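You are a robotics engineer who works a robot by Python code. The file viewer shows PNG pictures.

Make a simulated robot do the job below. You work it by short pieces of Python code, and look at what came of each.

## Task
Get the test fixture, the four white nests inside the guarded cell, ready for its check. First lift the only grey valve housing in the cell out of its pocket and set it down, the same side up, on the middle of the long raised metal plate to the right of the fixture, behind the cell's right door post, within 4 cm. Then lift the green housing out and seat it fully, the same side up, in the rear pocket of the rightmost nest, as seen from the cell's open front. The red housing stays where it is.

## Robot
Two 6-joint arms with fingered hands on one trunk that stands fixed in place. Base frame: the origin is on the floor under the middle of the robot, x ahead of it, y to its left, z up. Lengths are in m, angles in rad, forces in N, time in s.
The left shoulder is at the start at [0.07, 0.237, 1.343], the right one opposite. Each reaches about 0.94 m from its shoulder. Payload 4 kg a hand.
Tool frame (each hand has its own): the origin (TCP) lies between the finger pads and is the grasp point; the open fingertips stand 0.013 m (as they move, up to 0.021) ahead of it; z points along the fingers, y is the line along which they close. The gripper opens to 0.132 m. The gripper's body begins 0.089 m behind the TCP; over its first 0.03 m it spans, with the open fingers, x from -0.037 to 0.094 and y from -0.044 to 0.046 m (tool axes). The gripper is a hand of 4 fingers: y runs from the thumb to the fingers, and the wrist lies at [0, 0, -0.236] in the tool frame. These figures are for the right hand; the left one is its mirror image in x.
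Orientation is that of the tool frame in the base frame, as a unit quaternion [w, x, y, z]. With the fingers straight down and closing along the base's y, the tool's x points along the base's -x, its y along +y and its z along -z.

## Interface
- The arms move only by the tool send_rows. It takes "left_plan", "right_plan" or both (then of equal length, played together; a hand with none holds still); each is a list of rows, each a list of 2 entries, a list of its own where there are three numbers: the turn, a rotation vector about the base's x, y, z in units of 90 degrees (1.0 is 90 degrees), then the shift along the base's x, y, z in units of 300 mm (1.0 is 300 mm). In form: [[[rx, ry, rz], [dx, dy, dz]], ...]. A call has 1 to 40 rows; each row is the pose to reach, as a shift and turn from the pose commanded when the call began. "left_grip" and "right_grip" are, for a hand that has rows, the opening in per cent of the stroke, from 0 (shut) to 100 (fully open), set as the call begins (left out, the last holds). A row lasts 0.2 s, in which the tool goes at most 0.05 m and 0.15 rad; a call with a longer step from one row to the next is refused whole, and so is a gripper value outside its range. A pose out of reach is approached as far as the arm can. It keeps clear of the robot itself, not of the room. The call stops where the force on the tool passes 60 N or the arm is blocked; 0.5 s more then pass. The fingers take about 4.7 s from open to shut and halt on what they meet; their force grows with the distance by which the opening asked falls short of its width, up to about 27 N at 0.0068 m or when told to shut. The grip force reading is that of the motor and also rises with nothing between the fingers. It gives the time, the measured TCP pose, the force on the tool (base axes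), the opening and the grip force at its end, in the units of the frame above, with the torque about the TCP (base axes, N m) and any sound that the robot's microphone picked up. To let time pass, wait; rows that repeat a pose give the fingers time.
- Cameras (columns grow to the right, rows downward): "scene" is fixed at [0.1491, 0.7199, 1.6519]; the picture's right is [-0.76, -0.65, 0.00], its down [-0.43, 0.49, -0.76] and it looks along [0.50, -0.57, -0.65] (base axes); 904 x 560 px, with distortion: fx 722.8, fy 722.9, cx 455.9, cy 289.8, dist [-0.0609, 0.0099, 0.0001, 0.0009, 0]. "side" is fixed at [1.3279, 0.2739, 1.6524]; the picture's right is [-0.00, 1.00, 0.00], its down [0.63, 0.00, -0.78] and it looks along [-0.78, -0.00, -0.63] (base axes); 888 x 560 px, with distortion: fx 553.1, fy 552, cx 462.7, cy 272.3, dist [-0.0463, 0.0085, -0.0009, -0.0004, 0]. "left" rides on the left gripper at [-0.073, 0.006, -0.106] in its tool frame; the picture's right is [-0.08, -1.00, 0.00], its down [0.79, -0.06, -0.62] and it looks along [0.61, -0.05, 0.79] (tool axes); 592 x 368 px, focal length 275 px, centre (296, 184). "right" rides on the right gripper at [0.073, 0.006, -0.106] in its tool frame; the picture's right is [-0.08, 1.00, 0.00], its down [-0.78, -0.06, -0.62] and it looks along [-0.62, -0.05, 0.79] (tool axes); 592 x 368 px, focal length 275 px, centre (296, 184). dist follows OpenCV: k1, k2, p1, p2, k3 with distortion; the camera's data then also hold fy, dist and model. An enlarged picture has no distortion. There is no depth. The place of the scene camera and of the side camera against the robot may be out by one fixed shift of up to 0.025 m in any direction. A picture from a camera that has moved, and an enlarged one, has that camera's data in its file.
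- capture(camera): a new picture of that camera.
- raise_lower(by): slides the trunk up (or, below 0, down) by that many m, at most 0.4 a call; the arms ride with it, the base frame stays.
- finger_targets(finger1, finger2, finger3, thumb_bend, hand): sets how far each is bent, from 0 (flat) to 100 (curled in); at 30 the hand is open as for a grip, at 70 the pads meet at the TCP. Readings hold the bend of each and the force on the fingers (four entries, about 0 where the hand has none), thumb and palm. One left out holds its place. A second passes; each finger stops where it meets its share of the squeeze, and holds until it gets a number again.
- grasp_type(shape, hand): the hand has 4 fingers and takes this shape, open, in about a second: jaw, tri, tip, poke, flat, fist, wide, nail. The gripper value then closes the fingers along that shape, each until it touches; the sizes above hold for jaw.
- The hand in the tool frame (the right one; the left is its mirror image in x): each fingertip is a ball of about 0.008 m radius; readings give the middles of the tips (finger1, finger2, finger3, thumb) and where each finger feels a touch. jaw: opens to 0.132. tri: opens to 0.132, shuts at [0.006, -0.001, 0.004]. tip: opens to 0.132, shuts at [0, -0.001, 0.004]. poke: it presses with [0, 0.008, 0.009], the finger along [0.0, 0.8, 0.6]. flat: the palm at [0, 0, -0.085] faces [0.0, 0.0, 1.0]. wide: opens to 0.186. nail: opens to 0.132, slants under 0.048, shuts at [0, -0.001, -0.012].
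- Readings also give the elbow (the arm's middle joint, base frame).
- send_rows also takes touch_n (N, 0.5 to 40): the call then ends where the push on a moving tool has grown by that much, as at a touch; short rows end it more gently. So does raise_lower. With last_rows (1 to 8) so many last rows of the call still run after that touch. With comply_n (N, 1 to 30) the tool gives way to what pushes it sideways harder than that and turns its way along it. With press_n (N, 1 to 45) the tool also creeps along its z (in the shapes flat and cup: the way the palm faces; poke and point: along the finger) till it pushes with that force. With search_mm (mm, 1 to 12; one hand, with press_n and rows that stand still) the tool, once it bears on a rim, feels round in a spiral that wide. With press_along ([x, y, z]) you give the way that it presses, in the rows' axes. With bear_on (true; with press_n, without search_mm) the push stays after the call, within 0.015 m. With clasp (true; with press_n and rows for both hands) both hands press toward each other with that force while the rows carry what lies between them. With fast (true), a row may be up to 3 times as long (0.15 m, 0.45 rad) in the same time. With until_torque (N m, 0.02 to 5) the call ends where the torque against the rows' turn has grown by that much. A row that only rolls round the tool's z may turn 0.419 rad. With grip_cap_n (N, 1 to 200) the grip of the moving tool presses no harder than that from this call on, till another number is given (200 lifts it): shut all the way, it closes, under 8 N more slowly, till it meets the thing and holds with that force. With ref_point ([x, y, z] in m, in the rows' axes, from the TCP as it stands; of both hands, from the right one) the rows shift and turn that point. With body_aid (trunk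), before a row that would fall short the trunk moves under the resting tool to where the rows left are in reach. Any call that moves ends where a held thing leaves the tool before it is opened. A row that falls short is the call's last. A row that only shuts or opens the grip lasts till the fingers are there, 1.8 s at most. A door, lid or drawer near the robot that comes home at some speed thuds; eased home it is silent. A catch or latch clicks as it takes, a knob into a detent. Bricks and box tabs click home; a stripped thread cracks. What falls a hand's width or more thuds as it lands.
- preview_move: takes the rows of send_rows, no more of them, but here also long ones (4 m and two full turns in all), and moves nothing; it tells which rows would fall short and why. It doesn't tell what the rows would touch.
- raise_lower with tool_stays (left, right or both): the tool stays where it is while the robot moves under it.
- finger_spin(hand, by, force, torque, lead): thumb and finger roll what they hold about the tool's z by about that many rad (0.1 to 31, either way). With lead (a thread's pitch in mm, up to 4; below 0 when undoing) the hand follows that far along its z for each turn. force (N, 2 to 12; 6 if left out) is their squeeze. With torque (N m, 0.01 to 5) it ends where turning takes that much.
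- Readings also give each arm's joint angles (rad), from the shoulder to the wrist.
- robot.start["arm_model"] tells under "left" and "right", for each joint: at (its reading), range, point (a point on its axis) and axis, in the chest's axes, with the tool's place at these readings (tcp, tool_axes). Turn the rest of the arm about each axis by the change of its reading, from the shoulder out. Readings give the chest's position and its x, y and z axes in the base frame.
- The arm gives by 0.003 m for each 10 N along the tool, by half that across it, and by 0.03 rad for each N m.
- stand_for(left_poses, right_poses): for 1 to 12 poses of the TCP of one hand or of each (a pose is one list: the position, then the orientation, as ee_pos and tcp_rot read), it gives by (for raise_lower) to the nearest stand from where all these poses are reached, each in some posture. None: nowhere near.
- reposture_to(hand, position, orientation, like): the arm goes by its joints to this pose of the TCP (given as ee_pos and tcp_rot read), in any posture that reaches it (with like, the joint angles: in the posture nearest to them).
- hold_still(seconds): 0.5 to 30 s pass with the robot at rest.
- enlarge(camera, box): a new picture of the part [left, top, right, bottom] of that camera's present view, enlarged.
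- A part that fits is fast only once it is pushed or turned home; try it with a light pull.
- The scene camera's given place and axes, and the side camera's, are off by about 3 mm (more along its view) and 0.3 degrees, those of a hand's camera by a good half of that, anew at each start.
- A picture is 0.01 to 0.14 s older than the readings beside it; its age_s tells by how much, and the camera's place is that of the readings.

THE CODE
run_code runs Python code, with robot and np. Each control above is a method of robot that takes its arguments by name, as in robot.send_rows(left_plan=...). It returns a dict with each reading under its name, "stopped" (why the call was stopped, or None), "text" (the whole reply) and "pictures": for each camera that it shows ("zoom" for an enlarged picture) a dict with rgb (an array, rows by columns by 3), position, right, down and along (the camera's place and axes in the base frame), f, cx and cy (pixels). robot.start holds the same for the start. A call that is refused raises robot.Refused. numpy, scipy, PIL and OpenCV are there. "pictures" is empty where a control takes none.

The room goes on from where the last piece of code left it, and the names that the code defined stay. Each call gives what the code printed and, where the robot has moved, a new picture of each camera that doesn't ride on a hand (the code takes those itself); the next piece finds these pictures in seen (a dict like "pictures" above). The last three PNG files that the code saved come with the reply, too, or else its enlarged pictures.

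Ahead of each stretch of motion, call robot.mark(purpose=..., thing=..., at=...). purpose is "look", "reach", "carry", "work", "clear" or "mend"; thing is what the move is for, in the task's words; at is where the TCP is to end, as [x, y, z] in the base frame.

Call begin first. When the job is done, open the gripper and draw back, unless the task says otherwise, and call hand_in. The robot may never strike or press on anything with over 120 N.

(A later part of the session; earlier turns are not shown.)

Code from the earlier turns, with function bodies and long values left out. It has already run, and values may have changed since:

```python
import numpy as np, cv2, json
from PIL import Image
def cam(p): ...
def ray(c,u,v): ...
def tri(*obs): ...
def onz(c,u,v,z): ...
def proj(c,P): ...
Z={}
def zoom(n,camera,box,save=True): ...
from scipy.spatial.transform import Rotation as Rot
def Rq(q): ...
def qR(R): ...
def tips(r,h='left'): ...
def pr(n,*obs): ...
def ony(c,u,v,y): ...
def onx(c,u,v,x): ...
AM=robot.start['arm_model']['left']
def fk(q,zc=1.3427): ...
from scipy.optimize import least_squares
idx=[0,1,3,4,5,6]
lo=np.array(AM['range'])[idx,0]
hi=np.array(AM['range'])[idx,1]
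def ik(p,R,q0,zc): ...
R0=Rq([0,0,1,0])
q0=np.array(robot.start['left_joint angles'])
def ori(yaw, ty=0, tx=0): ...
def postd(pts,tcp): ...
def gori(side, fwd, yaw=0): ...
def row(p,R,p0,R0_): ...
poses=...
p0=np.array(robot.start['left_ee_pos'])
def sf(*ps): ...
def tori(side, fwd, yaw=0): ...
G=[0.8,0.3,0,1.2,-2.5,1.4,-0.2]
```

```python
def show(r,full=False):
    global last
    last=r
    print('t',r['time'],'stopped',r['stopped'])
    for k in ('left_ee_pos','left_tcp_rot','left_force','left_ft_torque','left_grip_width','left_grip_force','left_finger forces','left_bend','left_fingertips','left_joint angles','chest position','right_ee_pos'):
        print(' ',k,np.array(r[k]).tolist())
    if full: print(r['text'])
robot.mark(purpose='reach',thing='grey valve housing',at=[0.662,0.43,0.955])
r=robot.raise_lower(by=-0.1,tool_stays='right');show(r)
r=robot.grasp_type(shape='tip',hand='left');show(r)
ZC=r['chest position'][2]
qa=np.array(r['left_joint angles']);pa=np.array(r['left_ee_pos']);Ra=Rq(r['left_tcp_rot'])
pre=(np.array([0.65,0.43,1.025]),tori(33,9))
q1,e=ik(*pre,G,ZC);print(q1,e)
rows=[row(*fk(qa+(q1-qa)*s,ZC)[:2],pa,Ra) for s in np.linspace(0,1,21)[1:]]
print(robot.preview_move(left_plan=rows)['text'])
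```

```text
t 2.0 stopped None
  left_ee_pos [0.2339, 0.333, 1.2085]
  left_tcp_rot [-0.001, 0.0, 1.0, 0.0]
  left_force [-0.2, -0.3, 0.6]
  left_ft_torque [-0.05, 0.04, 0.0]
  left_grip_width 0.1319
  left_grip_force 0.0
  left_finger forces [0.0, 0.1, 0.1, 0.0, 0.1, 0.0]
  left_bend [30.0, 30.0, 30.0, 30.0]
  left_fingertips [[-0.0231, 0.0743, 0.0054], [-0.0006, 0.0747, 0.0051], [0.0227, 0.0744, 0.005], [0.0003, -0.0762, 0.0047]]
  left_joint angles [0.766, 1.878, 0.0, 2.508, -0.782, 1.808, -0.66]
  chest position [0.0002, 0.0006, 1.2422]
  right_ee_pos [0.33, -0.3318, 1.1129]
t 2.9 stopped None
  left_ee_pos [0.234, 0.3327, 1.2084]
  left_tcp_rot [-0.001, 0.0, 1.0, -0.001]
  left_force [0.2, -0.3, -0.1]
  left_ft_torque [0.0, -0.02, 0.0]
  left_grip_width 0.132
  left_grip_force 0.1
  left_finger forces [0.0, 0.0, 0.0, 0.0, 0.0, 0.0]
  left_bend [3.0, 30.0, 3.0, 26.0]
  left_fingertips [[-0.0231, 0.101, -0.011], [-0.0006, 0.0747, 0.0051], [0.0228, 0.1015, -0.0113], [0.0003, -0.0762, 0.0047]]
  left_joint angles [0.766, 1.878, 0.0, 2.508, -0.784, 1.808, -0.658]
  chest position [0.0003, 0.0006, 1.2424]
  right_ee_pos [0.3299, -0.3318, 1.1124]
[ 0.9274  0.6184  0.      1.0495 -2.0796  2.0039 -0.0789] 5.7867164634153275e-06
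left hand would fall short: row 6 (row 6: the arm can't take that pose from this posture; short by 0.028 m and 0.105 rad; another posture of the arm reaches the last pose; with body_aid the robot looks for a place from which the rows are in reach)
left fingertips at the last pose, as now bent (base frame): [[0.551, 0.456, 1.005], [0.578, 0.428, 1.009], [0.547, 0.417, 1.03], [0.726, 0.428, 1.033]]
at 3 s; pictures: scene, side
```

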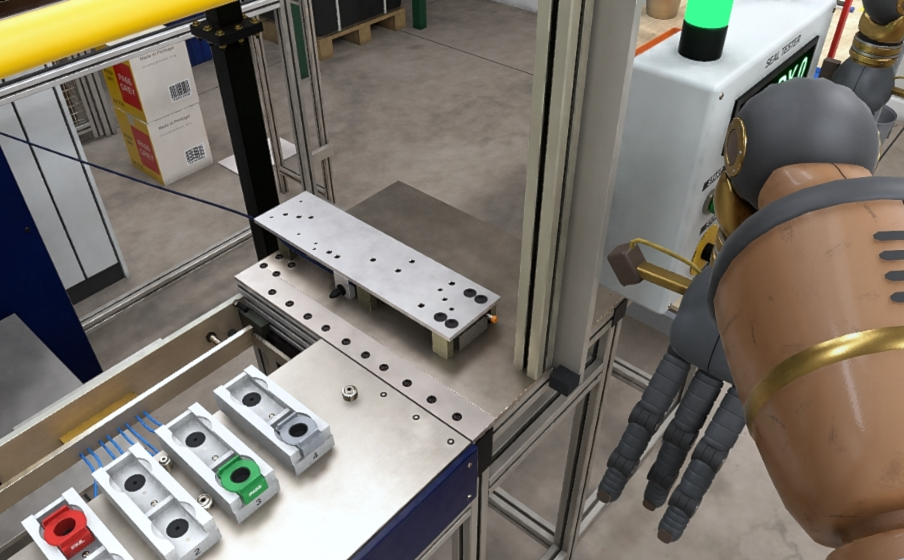

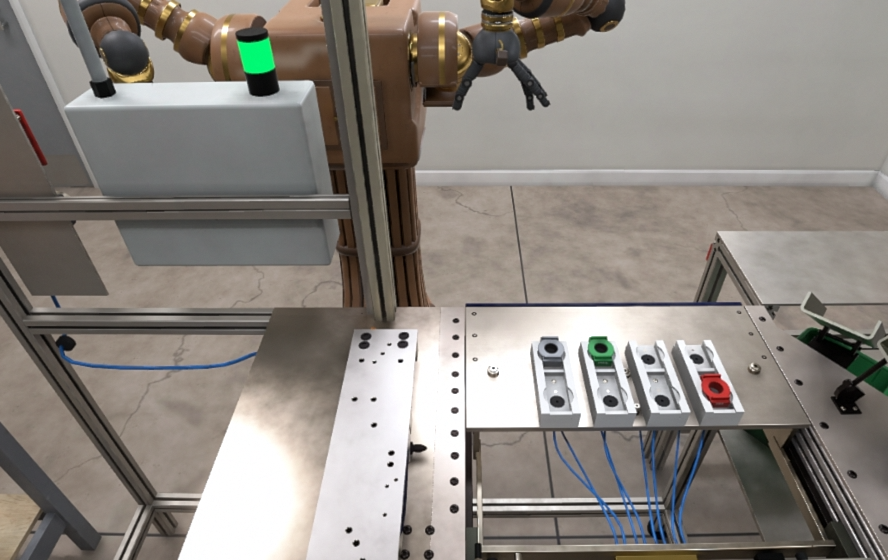

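```python
GF=[0.8,0.4,0,1.1,0.8,-1.7,0.0]
pre=(np.array([0.645,0.432,1.02]),gori(31,12))
q1,e=ik(*pre,GF,ZC);print(q1,e)
HP=np.array([[0,-0.085,0.005],[0.023,0.11,-0.011],[-0.023,0.11,-0.011],[0,0.08,0.013],[-0.094,0,-0.1],[0,0,-0.1]])
def leg(qs,qe,n=9):
    out=[fk(qs+(qe-qs)*s,ZC) for s in np.linspace(0,1,n)]
    P=np.array([o[0] for o in out]);u=P[-1]-P[0];L=np.linalg.norm(u);u/=L
    t=np.clip((P-P[0])@u,0,L);dev=np.linalg.norm(P-P[0]-t[:,None]*u,axis=1).max()
    H=np.concatenate([np.r_[o[0]+o[1].apply(HP),o[2][[5]]] for o in out])
    dx=np.maximum(np.maximum(0.40-H[:,0],H[:,0]-0.552),0);dy=np.maximum(H[:,1]-0.14,0)
    post=np.hypot(dx,dy).min()
    bar=(1.652-0.385*(np.clip(H[:,0],0.15,0.6)-0.149)-H[:,2]).min()
    rot=sum((out[i+1][1]*out[i][1].inv()).magnitude() for i in range(n-1))
    return dict(len=np.linalg.norm(np.diff(P,axis=0),axis=1).sum(),dev=dev,post=post,bar=bar,low=H[:,2].min(),sink=min(P[0,2],P[-1,2])-P[:,2].min(),rot=rot,ymax=H[:,1].max(),xmin=H[:,0].min())
def cost(x):
    qm=np.zeros(7);qm[idx]=x;c=0
    for l in (leg(qa,qm),leg(qm,q1)):
        c+=l['len']+0.05*l['rot']+10*(max(0,l['dev']-0.14)+max(0,0.12-l['post'])+max(0,0.11-l['bar'])+max(0,0.99-l['low'])+max(0,l['sink']-0.02))
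    return c
from scipy.optimize import minimize
best=None
for x0 in ([0.1,0.9,1.9,-0.3,0.2,-0.3],[0.0,1.2,2.2,0.5,-0.4,-0.3]):
    s=minimize(cost,x0,method='Nelder-Mead',bounds=list(zip(lo+0.1,hi-0.1)),options=dict(maxfev=500));print(s.fun,s.x)
    if best is None or s.fun<best.fun: best=s
qm=np.zeros(7);qm[idx]=best.x
for qs,qe in ((qa,qm),(qm,q1)):
    print({k:round(float(v),3) for k,v in leg(qs,qe,21).items()})
    for s in np.linspace(0,1,7):
        a,b,pts=fk(qs+(qe-qs)*s,ZC);print('tcp',a.round(2),'z',b.apply([0,0,1]).round(2),'wrist',pts[5].round(2),'elb',pts[3].round(2))
```

```text
[ 0.8554  0.6483  0.      1.1547  1.0963 -1.9576 -0.0627] 5.908797245041514e-09
2.96849584120209 [ 0.1393  0.7839  1.4436  0.6775  1.4115 -0.5626]
2.821661057343548 [0.0309 0.8735 1.5125 0.7432 1.5861 0.4071]
{'len': 0.505, 'dev': 0.148, 'post': 0.109, 'bar': 0.158, 'low': 0.991, 'sink': 0.0, 'rot': 3.145, 'ymax': 0.582, 'xmin': 0.19}
tcp [0.23 0.33 1.21] z [-0. -0. -1.] wrist [0.23 0.33 1.44] elb [0.02 0.58 1.34]
tcp [0.24 0.28 1.23] z [-0.25 -0.39 -0.88] wrist [0.3  0.38 1.44] elb [0.06 0.59 1.3 ]
tcp [0.25 0.26 1.27] z [-0.46 -0.7  -0.55] wrist [0.36 0.43 1.4 ] elb [0.1  0.59 1.25]
tcp [0.28 0.28 1.32] z [-0.55 -0.83 -0.08] wrist [0.41 0.47 1.34] elb [0.13 0.59 1.19]
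tcp [0.34 0.33 1.34] z [-0.48 -0.77  0.42] wrist [0.45 0.51 1.24] elb [0.13 0.57 1.13]
tcp [0.4  0.42 1.32] z [-0.27 -0.51  0.81] wrist [0.47 0.54 1.12] elb [0.13 0.55 1.07]
tcp [0.45 0.52 1.23] z [-0.   -0.13  0.99] wrist [0.45 0.55 0.99] elb [0.11 0.51 1.01]
{'len': 0.657, 'dev': 0.221, 'post': 0.271, 'bar': 0.204, 'low': 0.951, 'sink': 0.016, 'rot': 3.089, 'ymax': 0.651, 'xmin': 0.336}
tcp [0.45 0.52 1.23] z [-0.   -0.13  0.99] wrist [0.45 0.55 0.99] elb [0.11 0.51 1.01]
tcp [0.59 0.56 1.23] z [0.47 0.02 0.88] wrist [0.48 0.56 1.02] elb [0.14 0.5  1.01]
tcp [0.7  0.59 1.18] z [0.82 0.14 0.55] wrist [0.51 0.56 1.05] elb [0.17 0.49 1.01]
tcp [0.77 0.59 1.11] z [0.99 0.13 0.08] wrist [0.54 0.56 1.09] elb [0.21 0.48 1.02]
tcp [0.78 0.55 1.04] z [ 0.93 -0.05 -0.38] wrist [0.56 0.56 1.13] elb [0.24 0.47 1.04]
tcp [0.73 0.48 1.  ] z [ 0.64 -0.31 -0.7 ] wrist [0.58 0.56 1.17] elb [0.28 0.46 1.05]
tcp [0.64 0.43 1.02] z [ 0.18 -0.52 -0.84] wrist [0.6  0.55 1.22] elb [0.31 0.45 1.08]
at 3 s; pictures: none, as the robot has not moved
```

```python
AX=np.array(AM['axis'],float);PT=np.array(AM['point'],float)
def fkv(Q,zc):
    N=len(Q);R=np.tile(np.eye(3),(N,1,1));t=np.zeros((N,3));pts=[]
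    for i in range(7):
        pts.append(R@PT[i]+t)
        if i==2: continue
        Ri=Rot.from_rotvec(np.outer(Q[:,i]-AM['at'][i],AX[i]/np.linalg.norm(AX[i]))).as_matrix()
        t=t+np.einsum('nij,nj->ni',R,PT[i]-Ri@PT[i]);R=R@Ri
    o=np.array([0,0,zc])
    return R@np.array(AM['tcp'])+t+o,R@np.array(AM['tool_axes']).T,np.stack(pts,1)+o
def legv(QS,QE,n=11):
    out=[fkv(QS+(QE-QS)*s,ZC) for s in np.linspace(0,1,n)]
    P=np.stack([o[0] for o in out],1);u=P[:,-1]-P[:,0];L=np.linalg.norm(u,axis=1);u/=L[:,None]
    t=np.clip(np.einsum('nkj,nj->nk',P-P[:,:1],u),0,L[:,None]);dev=np.linalg.norm(P-P[:,:1]-t[...,None]*u[:,None],axis=2).max(1)
    H=np.concatenate([np.concatenate([o[0][:,None]+np.einsum('nij,kj->nki',o[1],HP),o[2][:,[5]]],1) for o in out],1)
    dx=np.maximum(np.maximum(0.44-H[...,0],H[...,0]-0.552),0);dy=np.maximum(H[...,1]-0.14,0)
    return dict(len=np.linalg.norm(np.diff(P,axis=1),axis=2).sum(1),dev=dev,post=np.hypot(dx,dy).min(1),bar=(1.652-0.385*(np.clip(H[...,0],0.15,0.6)-0.149)-H[...,2]).min(1),low=H[...,2].min(1),sink=np.minimum(P[:,0,2],P[:,-1,2])-P[...,2].min(1),xmin=H[...,0].min(1),ymax=H[...,1].max(1),xmax=H[...,0].max(1))
rng=np.random.default_rng(0);N=60000
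Q=np.zeros((N,7));Q[:,idx]=rng.uniform([-0.9,0.2,1.2,-0.8,-0.9,-0.6],[0.7,1.3,2.45,1.4,-0.25,0.0],(N,6))
A=legv(np.tile(qa,(N,1)),Q);B=legv(Q,np.tile(q1,(N,1)))
ok=(A['dev']<0.185)&(A['post']>0.08)&(A['bar']>0.09)&(A['low']>0.99)&(A['sink']<0.03)&(B['post']>0.08)&(B['low']>0.97)
print(ok.sum(),(A['dev']<0.185).sum(),A['dev'].min())
sc=A['len']+B['len']+np.where(ok,0,5)+10*np.maximum(0,A['dev']-0.185)+10*np.maximum(0,0.08-A['post'])
for i in np.argsort(sc)[:8]:
    print(Q[i].round(2),fk(Q[i],ZC)[0].round(2),{k:round(float(v[i]),2) for k,v in A.items()},round(B['len'][i],2))
```

```text
0 236 0.1334056521479967
[ 0.68  0.76  0.    2.44  0.1  -0.33 -0.09] [0.44 0.23 1.54] {'len': 0.62, 'dev': 0.18, 'post': 0.06, 'bar': -0.03, 'low': 1.17, 'sink': 0.0, 'xmin': 0.21, 'ymax': 0.44, 'xmax': 0.51} 0.77
[ 0.65  0.83  0.    2.3   0.62 -0.27 -0.03] [0.51 0.24 1.51] {'len': 0.67, 'dev': 0.2, 'post': 0.07, 'bar': -0.03, 'low': 1.18, 'sink': 0.0, 'xmin': 0.21, 'ymax': 0.44, 'xmax': 0.58} 0.68
[ 0.7   0.89  0.    2.32  0.93 -0.31 -0.01] [0.49 0.22 1.51] {'len': 0.68, 'dev': 0.2, 'post': 0.07, 'bar': -0.04, 'low': 1.18, 'sink': 0.0, 'xmin': 0.18, 'ymax': 0.44, 'xmax': 0.56} 0.68
[ 0.67  0.75  0.    2.24  0.55 -0.33 -0.01] [0.54 0.26 1.5 ] {'len': 0.7, 'dev': 0.21, 'post': 0.08, 'bar': -0.04, 'low': 1.18, 'sink': 0.0, 'xmin': 0.21, 'ymax': 0.44, 'xmax': 0.61} 0.64
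[ 0.69  0.81  0.    2.37  0.83 -0.25 -0.37] [0.46 0.2  1.52] {'len': 0.65, 'dev': 0.19, 'post': 0.05, 'bar': -0.03, 'low': 1.18, 'sink': 0.0, 'xmin': 0.19, 'ymax': 0.44, 'xmax': 0.54} 0.72
[ 0.65  0.66  0.    2.43 -0.13 -0.4  -0.03] [0.46 0.26 1.54] {'len': 0.64, 'dev': 0.19, 'post': 0.06, 'bar': -0.03, 'low': 1.17, 'sink': 0.0, 'xmin': 0.21, 'ymax': 0.44, 'xmax': 0.53} 0.74
[ 0.68  0.8   0.    2.44  0.91 -0.42 -0.35] [0.46 0.18 1.5 ] {'len': 0.66, 'dev': 0.19, 'post': 0.05, 'bar': -0.02, 'low': 1.17, 'sink': 0.0, 'xmin': 0.18, 'ymax': 0.44, 'xmax': 0.53} 0.69
[ 0.68  1.27  0.    2.31  0.33 -0.29 -0.01] [0.49 0.27 1.54] {'len': 0.63, 'dev': 0.19, 'post': 0.05, 'bar': -0.05, 'low': 1.18, 'sink': 0.0, 'xmin': 0.21, 'ymax': 0.44, 'xmax': 0.55} 0.78
at 3 s; pictures: none, as the robot has not moved
```

```python
def score(X):
    N=len(X);Q1=np.zeros((N,7));Q2=np.zeros((N,7));Q1[:,idx]=X[:,:6];Q2[:,idx]=X[:,6:]
    Ls=[legv(np.tile(qa,(N,1)),Q1),legv(Q1,Q2),legv(Q2,np.tile(q1,(N,1)))]
    c=0.02*(np.abs(Q1-qa).sum(1)+np.abs(Q2-Q1).sum(1)+np.abs(q1-Q2).sum(1))
    m=lambda v:np.maximum(0,v)
    for l in Ls:
        c=c+l['len']+10*(m(l['dev']-0.13)+m(0.11-l['post'])+m(0.11-l['bar'])+m(0.985-l['low'])+m(l['sink']-0.015))
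    return c,Ls,Q1,Q2
res=[]
for mu in ([-0.1,1.1,2.1,-1.2,0.6,-0.5, 0.1,0.9,1.9,1.0,-0.5,-0.2],[-0.3,1.2,2.2,-0.5,0.6,-0.5, -0.1,1.0,2.0,0.6,-0.7,-0.2]):
    mu=np.array(mu,float);C=np.eye(12)*0.3**2
    for it in range(35):
        X=np.clip(rng.multivariate_normal(mu,C,2000),np.r_[lo,lo]+0.1,np.r_[hi,hi]-0.1)
        c=score(X)[0];E=X[np.argsort(c)[:120]];dE=E-mu;C=0.3*C+0.7*dE.T@dE/len(E);mu=E.mean(0)
    c,Ls,Q1,Q2=score(mu[None]);res.append((c[0],Q1[0],Q2[0]))
    print(c,Q1.round(2),Q2.round(2))
    for l,(qs,qe) in zip(Ls,((qa,Q1[0]),(Q1[0],Q2[0]),(Q2[0],q1))):
        print({k:round(float(v[0]),3) for k,v in l.items()})
        for s in np.linspace(0,1,5)[1:]:
            a,b,pts=fk(qs+(qe-qs)*s,ZC);print('  tcp',a.round(2),'z',b.apply([0,0,1]).round(2),'y',b.apply([0,1,0]).round(2),'wrist',pts[5].round(2),'elb',pts[3].round(2))
```

```text
[0.9345] [[-0.29  1.92  0.    1.98 -2.06  0.01 -0.06]] [[-0.14  1.3   0.    1.98  2.42  0.01 -0.06]]
{'len': 0.433, 'dev': 0.039, 'post': 0.11, 'bar': 0.171, 'low': 1.044, 'sink': 0.0, 'xmin': 0.212, 'ymax': 0.486, 'xmax': 0.646}
  tcp [0.38 0.33 1.2 ] z [ 0.32 -0.16 -0.93] y [-0.25  0.94 -0.25] wrist [0.3  0.36 1.42] elb [0.04 0.58 1.36]
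  tcp [0.51 0.35 1.19] z [ 0.61 -0.2  -0.77] y [-0.31  0.83 -0.46] wrist [0.37 0.4  1.37] elb [0.07 0.58 1.36]
  tcp [0.6  0.38 1.17] z [ 0.79 -0.23 -0.57] y [-0.2   0.77 -0.6 ] wrist [0.41 0.43 1.3 ] elb [0.1  0.58 1.36]
  tcp [0.63 0.39 1.13] z [ 0.84 -0.37 -0.4 ] y [ 0.01  0.74 -0.67] wrist [0.44 0.47 1.22] elb [0.13 0.57 1.35]
{'len': 0.013, 'dev': 0.005, 'post': 0.155, 'bar': 0.24, 'low': 1.024, 'sink': 0.0, 'xmin': 0.414, 'ymax': 0.514, 'xmax': 0.676}
  tcp [0.63 0.39 1.13] z [ 0.86 -0.4  -0.31] y [-0.45 -0.32 -0.84] wrist [0.43 0.48 1.2 ] elb [0.12 0.59 1.3 ]
  tcp [0.63 0.39 1.13] z [ 0.89 -0.41 -0.21] y [-0.38 -0.91  0.17] wrist [0.42 0.49 1.18] elb [0.1  0.59 1.25]
  tcp [0.63 0.39 1.13] z [ 0.91 -0.4  -0.11] y [ 0.03 -0.18  0.98] wrist [0.42 0.49 1.15] elb [0.09 0.59 1.2 ]
  tcp [0.63 0.39 1.12] z [ 0.93 -0.38 -0.02] y [0.34 0.82 0.46] wrist [0.41 0.48 1.13] elb [0.09 0.58 1.14]
{'len': 0.163, 'dev': 0.035, 'post': 0.186, 'bar': 0.26, 'low': 0.985, 'sink': 0.0, 'xmin': 0.414, 'ymax': 0.57, 'xmax': 0.762}
  tcp [0.65 0.4  1.13] z [ 0.84 -0.54 -0.11] y [0.46 0.59 0.66] wrist [0.45 0.53 1.15] elb [0.12 0.56 1.1 ]
  tcp [0.67 0.42 1.09] z [ 0.73 -0.58 -0.35] y [0.62 0.35 0.7 ] wrist [0.5  0.56 1.17] elb [0.17 0.53 1.07]
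  tcp [0.67 0.44 1.04] z [ 0.53 -0.56 -0.64] y [0.82 0.16 0.55] wrist [0.55 0.57 1.19] elb [0.24 0.5  1.06]
  tcp [0.64 0.43 1.02] z [ 0.18 -0.52 -0.84] y [0.98 0.   0.21] wrist [0.6  0.55 1.22] elb [0.31 0.45 1.08]
[0.9716] [[-0.65  1.88  0.    1.71  0.32  1.76 -0.65]] [[ 0.34  0.74  0.    2.31  0.51 -1.52 -0.06]]
{'len': 0.211, 'dev': 0.046, 'post': 0.129, 'bar': 0.169, 'low': 1.035, 'sink': 0.0, 'xmin': 0.19, 'ymax': 0.562, 'xmax': 0.455}
  tcp [0.23 0.31 1.21] z [-0.44 -0.31 -0.84] y [-0.18  0.95 -0.26] wrist [0.33 0.38 1.41] elb [0.05 0.58 1.35]
  tcp [0.25 0.29 1.22] z [-0.64 -0.61 -0.47] y [-0.49  0.8  -0.36] wrist [0.41 0.44 1.33] elb [0.09 0.58 1.35]
  tcp [0.31 0.3  1.2 ] z [-0.56 -0.83 -0.06] y [-0.8   0.55 -0.25] wrist [0.44 0.5  1.22] elb [0.13 0.58 1.34]
  tcp [0.37 0.34 1.15] z [-0.24 -0.95  0.21] y [-0.97  0.25  0.01] wrist [0.43 0.56 1.1 ] elb [0.16 0.58 1.31]
{'len': 0.353, 'dev': 0.057, 'post': 0.12, 'bar': 0.259, 'low': 1.026, 'sink': 0.0, 'xmin': 0.268, 'ymax': 0.562, 'xmax': 0.662}
  tcp [0.51 0.32 1.13] z [ 0.43 -0.9   0.11] y [-0.9  -0.42  0.08] wrist [0.41 0.53 1.11] elb [0.1  0.59 1.24]
  tcp [0.62 0.35 1.14] z [ 0.87 -0.49  0.05] y [-0.47 -0.81  0.35] wrist [0.41 0.47 1.13] elb [0.09 0.58 1.15]
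  tcp [0.64 0.38 1.13] z [ 0.98 -0.1  -0.19] y [ 0.04 -0.77  0.64] wrist [0.41 0.4  1.17] elb [0.12 0.54 1.06]
  tcp [0.59 0.35 1.12] z [ 0.85  0.06 -0.53] y [ 0.48 -0.51  0.71] wrist [0.39 0.34 1.24] elb [0.19 0.48 1.  ]
{'len': 0.149, 'dev': 0.013, 'post': 0.126, 'bar': 0.257, 'low': 0.985, 'sink': 0.002, 'xmin': 0.394, 'ymax': 0.554, 'xmax': 0.753}
  tcp [0.63 0.4  1.07] z [ 0.69  0.03 -0.72] y [ 0.69 -0.34  0.64] wrist [0.46 0.39 1.24] elb [0.22 0.47 1.02]
  tcp [0.64 0.43 1.04] z [ 0.51 -0.09 -0.85] y [ 0.83 -0.18  0.52] wrist [0.52 0.45 1.24] elb [0.25 0.47 1.03]
  tcp [0.65 0.44 1.02] z [ 0.34 -0.29 -0.9 ] y [ 0.93 -0.06  0.37] wrist [0.57 0.51 1.23] elb [0.28 0.46 1.05]
  tcp [0.64 0.43 1.02] z [ 0.18 -0.52 -0.84] y [0.98 0.   0.21] wrist [0.6  0.55 1.22] elb [0.31 0.45 1.08]
at 3 s; pictures: none, as the robot has not moved
```

```python
def rotlen(QS,QE,n=7):
    Rs=[fkv(QS+(QE-QS)*s,ZC)[1] for s in np.linspace(0,1,n)]
    return sum(np.arccos(np.clip((np.einsum('nij,nij->n',Rs[i],Rs[i+1])-1)/2,-1,1)) for i in range(n-1))
def score2(X):
    c,Ls,Q1,Q2=score(X);N=len(X);m=lambda v:np.maximum(0,v)
    rl=[rotlen(np.tile(qa,(N,1)),Q1),rotlen(Q1,Q2),rotlen(Q2,np.tile(q1,(N,1)))]
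    for l,x in zip(Ls,rl): l['rot']=x
    c=c+0.12*sum(rl)+2*(m(Q2[:,1]-1.1)+m(Q2[:,5]+0.45)+m(0.25-np.abs(Q1[:,5]))+m(0.2-np.abs(Q1[:,1]-1.57)))
    return c,Ls,Q1,Q2
res=[]
for mu in ([-0.1,1.1,2.1,-0.6,0.6,-0.5, 0.1,0.9,1.9,0.8,-0.6,-0.2],[-0.3,1.9,2.0,-0.5,0.3,-0.5, 0,1.0,2.0,0.6,-0.7,-0.2],[-0.3,1.9,2.0,-0.3,-0.3,-0.5, 0.3,0.9,1.8,0.9,-1.2,-0.2]):
    mu=np.array(mu,float);C=np.eye(12)*0.25**2
    for it in range(30):
        X=np.clip(rng.multivariate_normal(mu,C,1200),np.r_[lo,lo]+0.1,np.r_[hi,hi]-0.1)
        c=score2(X)[0];E=X[np.argsort(c)[:90]];dE=E-mu;C=0.3*C+0.7*dE.T@dE/len(E);mu=E.mean(0)
    c,Ls,Q1,Q2=score2(mu[None]);res.append((c[0],Q1[0],Q2[0]))
    print(c,Q1.round(2),Q2.round(2))
    for l,(qs,qe) in zip(Ls,((qa,Q1[0]),(Q1[0],Q2[0]),(Q2[0],q1))):
        print({k:round(float(v[0]),3) for k,v in l.items()})
        for s in np.linspace(0,1,5)[1:]:
            a,b,pts=fk(qs+(qe-qs)*s,ZC);print('  tcp',a.round(2),'z',b.apply([0,0,1]).round(2),'y',b.apply([0,1,0]).round(2),'wrist',pts[5].round(2),'elb',pts[3].round(2))
```

```text
[1.6628] [[-0.54  1.88  0.    1.71  0.29  1.59 -0.59]] [[ 0.29  0.79  0.    2.39  0.54 -1.43 -0.06]]
{'len': 0.244, 'dev': 0.057, 'post': 0.11, 'bar': 0.167, 'low': 1.055, 'sink': 0.0, 'xmin': 0.197, 'ymax': 0.563, 'xmax': 0.495, 'rot': 2.102}
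  tcp [0.24 0.3  1.21] z [-0.38 -0.34 -0.86] y [-0.2   0.94 -0.29] wrist [0.33 0.38 1.41] elb [0.05 0.58 1.35]
  tcp [0.27 0.28 1.22] z [-0.55 -0.65 -0.53] y [-0.53  0.76 -0.39] wrist [0.4  0.44 1.34] elb [0.09 0.58 1.35]
  tcp [0.34 0.29 1.21] z [-0.44 -0.88 -0.17] y [-0.83  0.47 -0.28] wrist [0.44 0.5  1.25] elb [0.12 0.58 1.34]
  tcp [0.41 0.33 1.15] z [-0.13 -0.99  0.06] y [-0.99  0.13 -0.02] wrist [0.44 0.56 1.14] elb [0.15 0.58 1.32]
{'len': 0.296, 'dev': 0.062, 'post': 0.11, 'bar': 0.245, 'low': 1.048, 'sink': 0.0, 'xmin': 0.304, 'ymax': 0.563, 'xmax': 0.659, 'rot': 2.27}
  tcp [0.53 0.31 1.15] z [ 0.48 -0.87  0.07] y [-0.88 -0.48  0.06] wrist [0.42 0.52 1.13] elb [0.1  0.59 1.24]
  tcp [0.61 0.34 1.16] z [ 0.87 -0.5   0.05] y [-0.48 -0.81  0.34] wrist [0.41 0.46 1.15] elb [0.09 0.58 1.15]
  tcp [0.63 0.35 1.14] z [ 0.97 -0.16 -0.16] y [-0.02 -0.77  0.64] wrist [0.4  0.39 1.18] elb [0.11 0.55 1.07]
  tcp [0.58 0.33 1.13] z [ 0.88 -0.02 -0.47] y [ 0.38 -0.57  0.73] wrist [0.37 0.33 1.24] elb [0.17 0.49 1.01]
{'len': 0.181, 'dev': 0.017, 'post': 0.11, 'bar': 0.256, 'low': 0.985, 'sink': 0.001, 'xmin': 0.372, 'ymax': 0.554, 'xmax': 0.753, 'rot': 1.324}
  tcp [0.62 0.39 1.08] z [ 0.74  0.01 -0.68] y [ 0.63 -0.39  0.67] wrist [0.45 0.39 1.24] elb [0.21 0.48 1.02]
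  tcp [0.64 0.43 1.04] z [ 0.55 -0.09 -0.83] y [ 0.81 -0.2   0.56] wrist [0.51 0.45 1.24] elb [0.24 0.47 1.03]
  tcp [0.65 0.44 1.02] z [ 0.36 -0.28 -0.89] y [ 0.92 -0.06  0.39] wrist [0.56 0.51 1.23] elb [0.28 0.46 1.05]
  tcp [0.64 0.43 1.02] z [ 0.18 -0.52 -0.84] y [0.98 0.   0.21] wrist [0.6  0.55 1.22] elb [0.31 0.45 1.08]
[1.6628] [[-0.54  1.88  0.    1.71  0.29  1.59 -0.59]] [[ 0.29  0.79  0.    2.39  0.53 -1.43 -0.06]]
{'len': 0.244, 'dev': 0.057, 'post': 0.11, 'bar': 0.167, 'low': 1.055, 'sink': 0.0, 'xmin': 0.197, 'ymax': 0.563, 'xmax': 0.495, 'rot': 2.101}
  tcp [0.24 0.3  1.21] z [-0.38 -0.34 -0.86] y [-0.2   0.94 -0.29] wrist [0.33 0.38 1.41] elb [0.05 0.58 1.35]
  tcp [0.27 0.28 1.22] z [-0.54 -0.65 -0.53] y [-0.52  0.76 -0.39] wrist [0.4  0.44 1.34] elb [0.09 0.58 1.35]
  tcp [0.34 0.29 1.21] z [-0.44 -0.88 -0.17] y [-0.83  0.47 -0.28] wrist [0.44 0.5  1.25] elb [0.12 0.58 1.34]
  tcp [0.41 0.33 1.16] z [-0.13 -0.99  0.06] y [-0.99  0.13 -0.02] wrist [0.44 0.56 1.14] elb [0.15 0.58 1.32]
{'len': 0.296, 'dev': 0.062, 'post': 0.11, 'bar': 0.245, 'low': 1.048, 'sink': 0.0, 'xmin': 0.304, 'ymax': 0.563, 'xmax': 0.659, 'rot': 2.271}
  tcp [0.53 0.31 1.15] z [ 0.48 -0.87  0.07] y [-0.88 -0.48  0.06] wrist [0.42 0.52 1.13] elb [0.1  0.59 1.24]
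  tcp [0.61 0.34 1.16] z [ 0.87 -0.5   0.05] y [-0.48 -0.81  0.34] wrist [0.41 0.46 1.15] elb [0.09 0.58 1.15]
  tcp [0.63 0.35 1.14] z [ 0.97 -0.16 -0.16] y [-0.02 -0.77  0.64] wrist [0.4  0.39 1.18] elb [0.12 0.55 1.07]
  tcp [0.58 0.33 1.13] z [ 0.88 -0.02 -0.47] y [ 0.38 -0.57  0.73] wrist [0.37 0.33 1.24] elb [0.17 0.49 1.01]
{'len': 0.181, 'dev': 0.017, 'post': 0.11, 'bar': 0.256, 'low': 0.985, 'sink': 0.001, 'xmin': 0.372, 'ymax': 0.554, 'xmax': 0.753, 'rot': 1.324}
  tcp [0.62 0.39 1.08] z [ 0.74  0.01 -0.68] y [ 0.63 -0.39  0.68] wrist [0.45 0.39 1.24] elb [0.21 0.48 1.02]
  tcp [0.64 0.43 1.04] z [ 0.55 -0.09 -0.83] y [ 0.81 -0.2   0.56] wrist [0.51 0.45 1.24] elb [0.24 0.47 1.03]
  tcp [0.65 0.44 1.02] z [ 0.36 -0.28 -0.89] y [ 0.92 -0.06  0.39] wrist [0.56 0.51 1.23] elb [0.28 0.46 1.05]
  tcp [0.64 0.43 1.02] z [ 0.18 -0.52 -0.84] y [0.98 0.   0.21] wrist [0.6  0.55 1.22] elb [0.31 0.45 1.08]
[1.6628] [[-0.54  1.88  0.    1.71  0.29  1.59 -0.59]] [[ 0.29  0.79  0.    2.39  0.54 -1.43 -0.06]]
{'len': 0.244, 'dev': 0.057, 'post': 0.11, 'bar': 0.167, 'low': 1.055, 'sink': 0.0, 'xmin': 0.197, 'ymax': 0.563, 'xmax': 0.495, 'rot': 2.103}
  tcp [0.24 0.3  1.21] z [-0.38 -0.34 -0.86] y [-0.2   0.94 -0.28] wrist [0.33 0.38 1.41] elb [0.05 0.58 1.35]
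  tcp [0.27 0.28 1.22] z [-0.55 -0.65 -0.53] y [-0.53  0.76 -0.39] wrist [0.4  0.44 1.34] elb [0.09 0.58 1.35]
  tcp [0.34 0.29 1.21] z [-0.44 -0.88 -0.17] y [-0.83  0.47 -0.28] wrist [0.44 0.5  1.25] elb [0.12 0.58 1.34]
  tcp [0.41 0.33 1.15] z [-0.13 -0.99  0.06] y [-0.99  0.13 -0.02] wrist [0.44 0.56 1.14] elb [0.15 0.58 1.32]
{'len': 0.297, 'dev': 0.062, 'post': 0.11, 'bar': 0.245, 'low': 1.048, 'sink': 0.0, 'xmin': 0.304, 'ymax': 0.563, 'xmax': 0.659, 'rot': 2.271}
  tcp [0.53 0.31 1.15] z [ 0.48 -0.87  0.07] y [-0.88 -0.48  0.06] wrist [0.42 0.52 1.13] elb [0.1  0.59 1.24]
  tcp [0.61 0.34 1.16] z [ 0.87 -0.5   0.05] y [-0.48 -0.81  0.35] wrist [0.41 0.46 1.15] elb [0.09 0.58 1.15]
  tcp [0.63 0.35 1.14] z [ 0.97 -0.16 -0.16] y [-0.02 -0.77  0.64] wrist [0.4  0.39 1.18] elb [0.12 0.55 1.07]
  tcp [0.58 0.33 1.13] z [ 0.88 -0.02 -0.47] y [ 0.38 -0.57  0.73] wrist [0.37 0.33 1.24] elb [0.17 0.49 1.01]
{'len': 0.181, 'dev': 0.016, 'post': 0.11, 'bar': 0.256, 'low': 0.985, 'sink': 0.001, 'xmin': 0.372, 'ymax': 0.554, 'xmax': 0.753, 'rot': 1.323}
  tcp [0.62 0.39 1.08] z [ 0.73  0.01 -0.68] y [ 0.63 -0.39  0.67] wrist [0.45 0.39 1.24] elb [0.21 0.48 1.02]
  tcp [0.64 0.43 1.04] z [ 0.55 -0.09 -0.83] y [ 0.81 -0.2   0.56] wrist [0.51 0.45 1.24] elb [0.24 0.47 1.03]
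  tcp [0.65 0.44 1.02] z [ 0.36 -0.28 -0.89] y [ 0.92 -0.06  0.39] wrist [0.56 0.51 1.23] elb [0.28 0.46 1.05]
  tcp [0.64 0.43 1.02] z [ 0.18 -0.52 -0.84] y [0.98 0.   0.21] wrist [0.6  0.55 1.22] elb [0.31 0.45 1.08]
at 3 s; pictures: none, as the robot has not moved
```

```python
G2=[0.8,0.5,0,1.0,-2.6,1.7,2.85]
for n,(p,R) in {'hover':([0.66,0.515,1.0],gori(10,8)),'green':([0.66,0.515,0.955],gori(10,8)),'greenup':([0.66,0.515,0.985],gori(10,12.6)),'rearup':([0.762,0.427,0.985],gori(10,12.6)),'rear':([0.762,0.427,0.953],gori(10,12.6))}.items():
    q,e=ik(np.array(p),R,G2,ZC);print(n,round(e,4),q.round(2))
pre=(np.array([0.60,0.415,1.055]),tori(27,12))
q1,e=ik(*pre,G,ZC);print(q1,e)
chk={k:round(float(v[0]),3) for k,v in legv(qa[None],q1[None],21).items()};print(chk)
assert e<1e-4 and q1[5]<1.98 and chk['dev']<0.17 and chk['post']>0.1 and chk['bar']>0.11
robot.mark(purpose='reach',thing='grey valve housing',at=[0.662,0.43,0.955])
r=robot.reposture_to(hand='left',position=pre[0].tolist(),orientation=qR(pre[1]),like=q1.tolist());show(r)
def hand(n,scale=2):
    p=robot.capture(camera='left')['pictures']['left'];Z[n]=p
    Image.fromarray(p['rgb']).resize((592*scale,368*scale),Image.LANCZOS).save(n+'.png');return p
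hand('h1');
```

```text
hover 0.0 [ 0.97  0.6   0.    1.01 -2.55  1.96  2.88]
green 0.0 [ 0.9   0.59  0.    0.99 -2.54  1.88  2.87]
greenup 0.0 [ 0.87  0.64  0.    1.11 -2.45  1.88  2.92]
rearup 0.0 [ 1.18  0.37  0.    0.66 -2.77  1.7   2.87]
rear 0.0 [ 1.14  0.36  0.    0.63 -2.76  1.64  2.86]
[ 0.7497  0.7323  0.      1.4586 -1.9249  2.0071  0.148 ] 0.0012608226908351723
{'len': 0.475, 'dev': 0.108, 'post': 0.161, 'bar': 0.122, 'low': 1.026, 'sink': 0.0, 'xmin': 0.212, 'ymax': 0.558, 'xmax': 0.684}
Traceback (most recent call last):
  File "code21", line 8, in <module>
    assert e<1e-4 and q1[5]<1.98 and chk['dev']<0.17 and chk['post']>0.1 and chk['bar']>0.11
           ^^^^^^^^^^^^^^^^^^^^^^^^^^^^^^^^^^^^^^^^^^^^^^^^^^^^^^^^^^^^^^^^^^^^^^^^^^^^^^^^^
AssertionError
at 3 s; pictures: none, as the robot has not moved
```

```python
pre=(np.array([0.61,0.42,1.05]),tori(27,18))
q1,e=ik(*pre,G,ZC);print(q1,e)
chk={k:round(float(v[0]),3) for k,v in legv(qa[None],q1[None],21).items()};print(chk)
assert e<1e-4 and q1[5]<1.98 and chk['dev']<0.17 and chk['post']>0.1 and chk['bar']>0.11
robot.mark(purpose='reach',thing='grey valve housing',at=[0.662,0.43,0.955])
r=robot.reposture_to(hand='left',position=pre[0].tolist(),orientation=qR(pre[1]),like=q1.tolist());show(r)
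def hand(n,scale=2):
    p=robot.capture(camera='left')['pictures']['left'];Z[n]=p
    Image.fromarray(p['rgb']).resize((592*scale,368*scale),Image.LANCZOS).save(n+'.png');return p
hand('h1');
```

```text
[ 0.6972  0.7706  0.      1.4895 -1.8948  1.8856  0.0995] 4.212276359449257e-08
{'len': 0.482, 'dev': 0.106, 'post': 0.156, 'bar': 0.126, 'low': 1.014, 'sink': 0.0, 'xmin': 0.212, 'ymax': 0.557, 'xmax': 0.692}
t 6.6 stopped None
  left_ee_pos [0.6104, 0.4186, 1.0503]
  left_tcp_rot [-0.056, -0.654, 0.704, -0.271]
  left_force [-0.1, -0.1, -0.2]
  left_ft_torque [0.0, 0.01, 0.0]
  left_grip_width 0.132
  left_grip_force 0.1
  left_finger forces [0.0, 0.1, 0.0, 0.0, 0.0, 0.0]
  left_bend [1.0, 30.0, 1.0, 30.0]
  left_fingertips [[-0.0228, 0.1028, -0.0125], [-0.0006, 0.0747, 0.0051], [0.0229, 0.103, -0.012], [0.0003, -0.0762, 0.0047]]
  left_joint angles [0.693, 0.773, 0.0, 1.496, -1.892, 1.881, 0.105]
  chest position [0.0002, 0.0006, 1.2421]
  right_ee_pos [0.3299, -0.3323, 1.1123]
at 7 s; pictures: scene, side, h1.png
```

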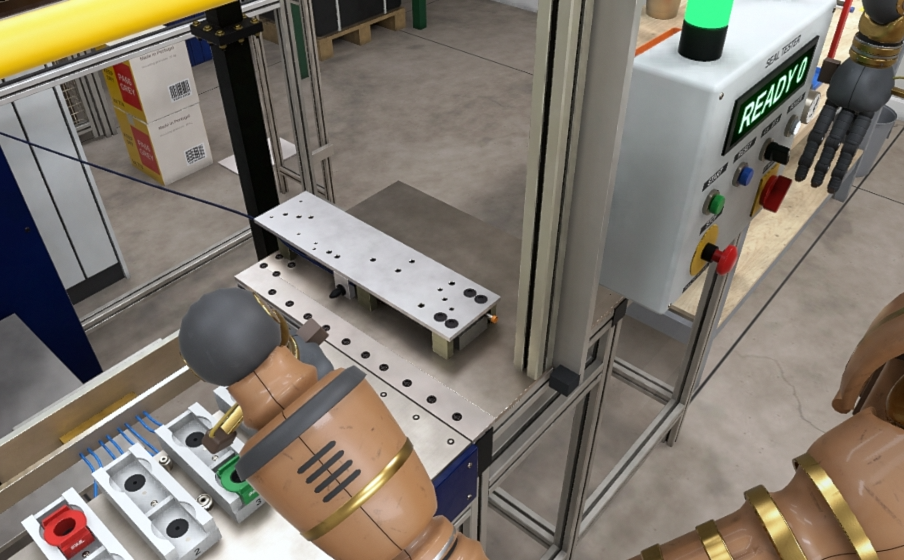

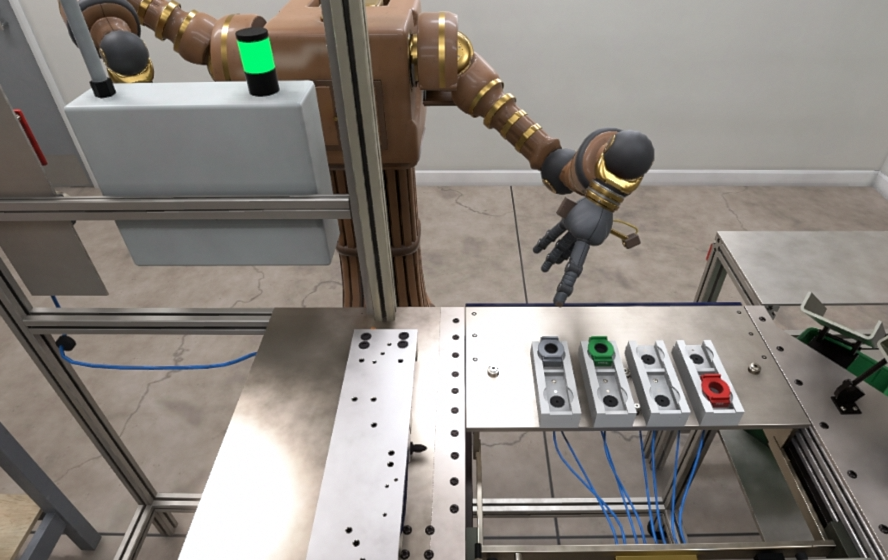

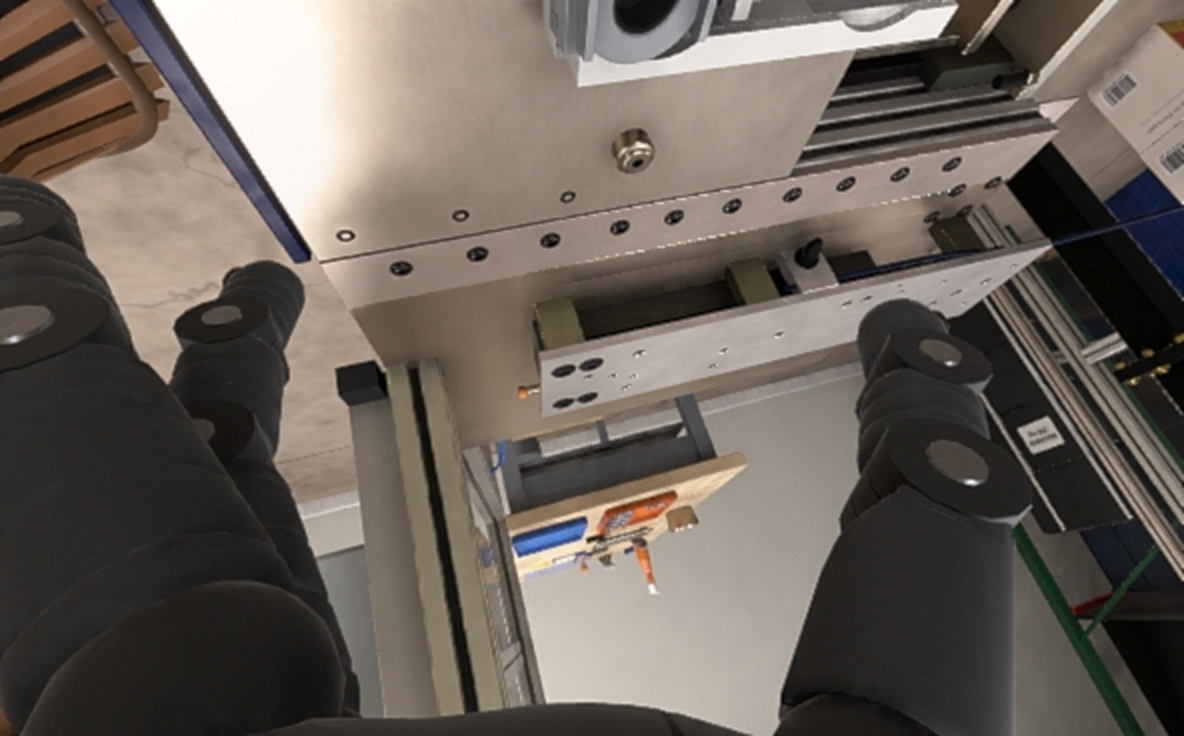

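```python
def overlay(n,pts,rad=0.008,col=(255,0,0),save=True,im=None):
    im=Z[n]['rgb'].copy() if im is None else im
    for t in pts:
        uv=proj(Z[n],t);rr=Z[n]['f']*rad/((t-Z[n]['position'])@Z[n]['along'])
        cv2.circle(im,tuple(int(round(x*16)) for x in uv),max(int(rr*16),32),col,1,cv2.LINE_AA,4);print(n,uv.round(1),round(rr,1))
    if save: Image.fromarray(im).save(n+'.png')
    return im
c=Z['h1'];print(cam(c))
W=[([0.6414,0.3939,0.942],(579,86)),([0.7986,0.3937,0.9425],(938,38)),([0.6837,0.3241,0.9188],(636,156)),([0.6217,0.1892,0.9525],(540,363)),([0.6224,0.0755,0.9532],(542,416)),([0.8273,0.1368,0.9541],(778,334)),([0.779,0.1305,0.9539],(723,351))]
s=least_squares(lambda d:np.concatenate([proj(c,np.array(P)+d)-np.array(uv)/2 for P,uv in W]),np.zeros(3));print(s.x,s.fun.round(1))
zoom('s1','side',[510,220,630,320],False);overlay('s1',tips(last))
zoom('h1z','left',[250,0,490,130]);
```

```text
{'position': array([0.5852, 0.5325, 1.1067]), 'right': array([0.9587, 0.0719, 0.275 ]), 'down': array([-0.2213, -0.4184,  0.8809]), 'along': array([ 0.1784, -0.9054, -0.3852]), 'f': 275.4, 'cx': 296.0, 'cy': 184.0, 'age_s': 0.016}
[-0.0019 -0.0023 -0.0078] [-0.9 -1.  -0.3 -0.6  1.   3.3 -0.1 -1.7  0.3  0.   0.3  0.4  0.5 -0.3]
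s1 [356.5 235.3] 24.0
s1 [283.8 280.6] 24.5
s1 [236.7 177.3] 24.1
s1 [354.  468.3] 28.5
at 7 s; pictures: s1.png, h1z.png
```

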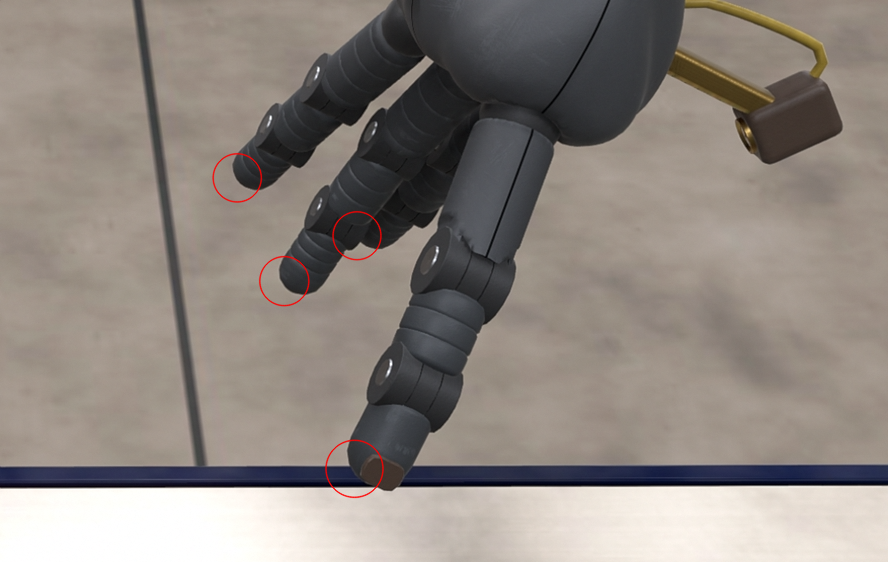

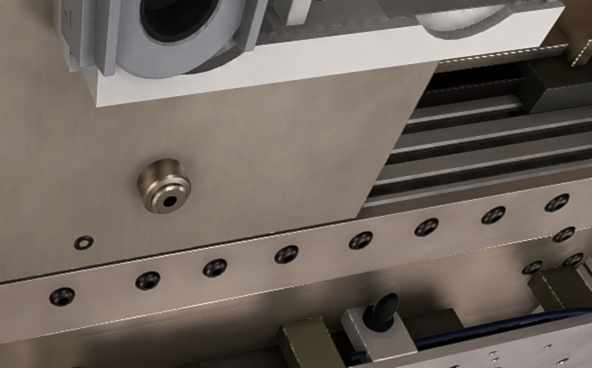

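```python
from scipy.interpolate import PchipInterpolator
OFF=np.array([-0.002,-0.0045,-0.0065])
cmd=[pre[0].copy(),pre[1]]
def plan(way,step=0.03,rstep=0.11,ease=True,nmin=2):
    P=np.array([cmd[0]]+[np.array(w[0],float) for w in way]);Rs=[cmd[1]]+[w[1] for w in way]
    d=[max(np.linalg.norm(P[i+1]-P[i])/step,(Rs[i+1]*Rs[i].inv()).magnitude()/rstep,1e-3) for i in range(len(way))]
    T=np.r_[0,np.cumsum(d)];f=PchipInterpolator(T,P)
    n=max(nmin,int(np.ceil(T[-1]))+(1 if ease else 0))
    w=np.ones(n)
    if ease and n>2: w[0]=w[-1]=0.5
    out=[]
    for t in np.cumsum(w)/w.sum()*T[-1]:
        i=min(np.searchsorted(T,t,side='right')-1,len(way)-1);u=(t-T[i])/d[i]
        out.append((f(t),Rot.from_rotvec((Rs[i+1]*Rs[i].inv()).as_rotvec()*u)*Rs[i]))
    return out
def check(pl,verbose=False):
    q=np.array(last['left_joint angles']);zc=last['chest position'][2];worst=0;pd=np.ones(3);mg=9
    for p,R in pl:
        q,e=ik(p,R,q,zc);a,b,pts=fk(q,zc);worst=max(worst,e);pd=np.minimum(pd,postd(pts,a));mg=min(mg,(q[idx]-lo).min(),(hi-q[idx]).min())
        if verbose: print(p.round(3),q.round(2),round(e,4))
    print('rows',len(pl),'ik err',round(worst,4),'post',pd.round(3),'joint margin',round(mg,3))
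    t=robot.preview_move(left_plan=[row(p,R,*cmd) for p,R in pl])['text'];print(t);return 'fall short' not in t.split('\n')[0] or 'no row' in t
def go(pl,full=False,**kw):
    r=robot.send_rows(left_plan=[row(p,R,*cmd) for p,R in pl],**kw)
    if r['stopped'] or 'press_n' in kw: cmd[0]=np.array(r['left_ee_pos']);cmd[1]=pl[-1][1] if (pl[-1][1]*Rq(r['left_tcp_rot']).inv()).magnitude()<0.02 else Rq(r['left_tcp_rot'])
    else: cmd[0]=np.array(pl[-1][0]);cmd[1]=pl[-1][1]
    show(r,full);print('  cmd',cmd[0],'rot err deg',np.degrees((Rq(r['left_tcp_rot'])*cmd[1].inv()).as_rotvec()).round(2));print('  tips',tips(r).round(4).tolist());return r
Rg=tori(34,3.4)
thumb_goal=np.array([0.702,0.425,0.949])+OFF
pg=thumb_goal-Rg.apply([0,-0.043,0.012]);print(pg)
pl=plan([(pg+[0,0,0.026],Rg)],step=0.015,rstep=0.05)
ok=check(pl)
if ok:
    robot.mark(purpose='reach',thing='grey valve housing',at=pg.tolist())
    go(pl,left_grip=51)
    zoom('s2','side',[510,290,630,390],False);overlay('s2',tips(last))
    zoom('h2','left',[148,40,444,224],False);overlay('h2',tips(last)[[1,3]])
```

```text
[0.6565 0.4272 0.9499]
rows 7 ik err 0.0 post [0.305 0.312 0.287] joint margin 0.018
every row is in reach
left fingertips at the last pose, as now bent (base frame): [[0.554, 0.453, 0.967], [0.583, 0.424, 0.967], [0.552, 0.415, 0.993], [0.733, 0.425, 0.977]]
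t 8.5 stopped None
  left_ee_pos [0.6557, 0.4266, 0.9763]
  left_tcp_rot [-0.186, -0.669, 0.683, -0.227]
  left_force [-0.2, -0.6, 0.0]
  left_ft_torque [-0.02, 0.04, -0.02]
  left_grip_width 0.0666
  left_grip_force 0.0
  left_finger forces [0.0, 0.1, 0.0, 0.0, 0.0, 0.0]
  left_bend [1.0, 50.0, 1.0, 49.0]
  left_fingertips [[-0.0228, 0.1028, -0.0125], [-0.0004, 0.0406, 0.0046], [0.0229, 0.103, -0.012], [0.0001, -0.0444, 0.0039]]
  left_joint angles [0.958, 0.562, 0.0, 0.867, -2.183, 1.988, -0.161]
  chest position [0.0004, 0.0006, 1.2421]
  right_ee_pos [0.3301, -0.3323, 1.1122]
  cmd [0.6565 0.4272 0.9759] rot err deg [ 0.03 -0.11 -0.11]
  tips [[0.5533, 0.4527, 0.9676], [0.6154, 0.4244, 0.9698], [0.5515, 0.4145, 0.9927], [0.7002, 0.4242, 0.9758]]
s2 [380.3  39.5] 23.8
s2 [318.7 163.3] 25.0
s2 [272.5 -21. ] 24.2
s2 [353.8 346.9] 27.0
h2 [126.3 233.2] 34.0
h2 [481.2 259.8] 33.1
at 8 s; pictures: scene, side, s2.png, h2.png
```

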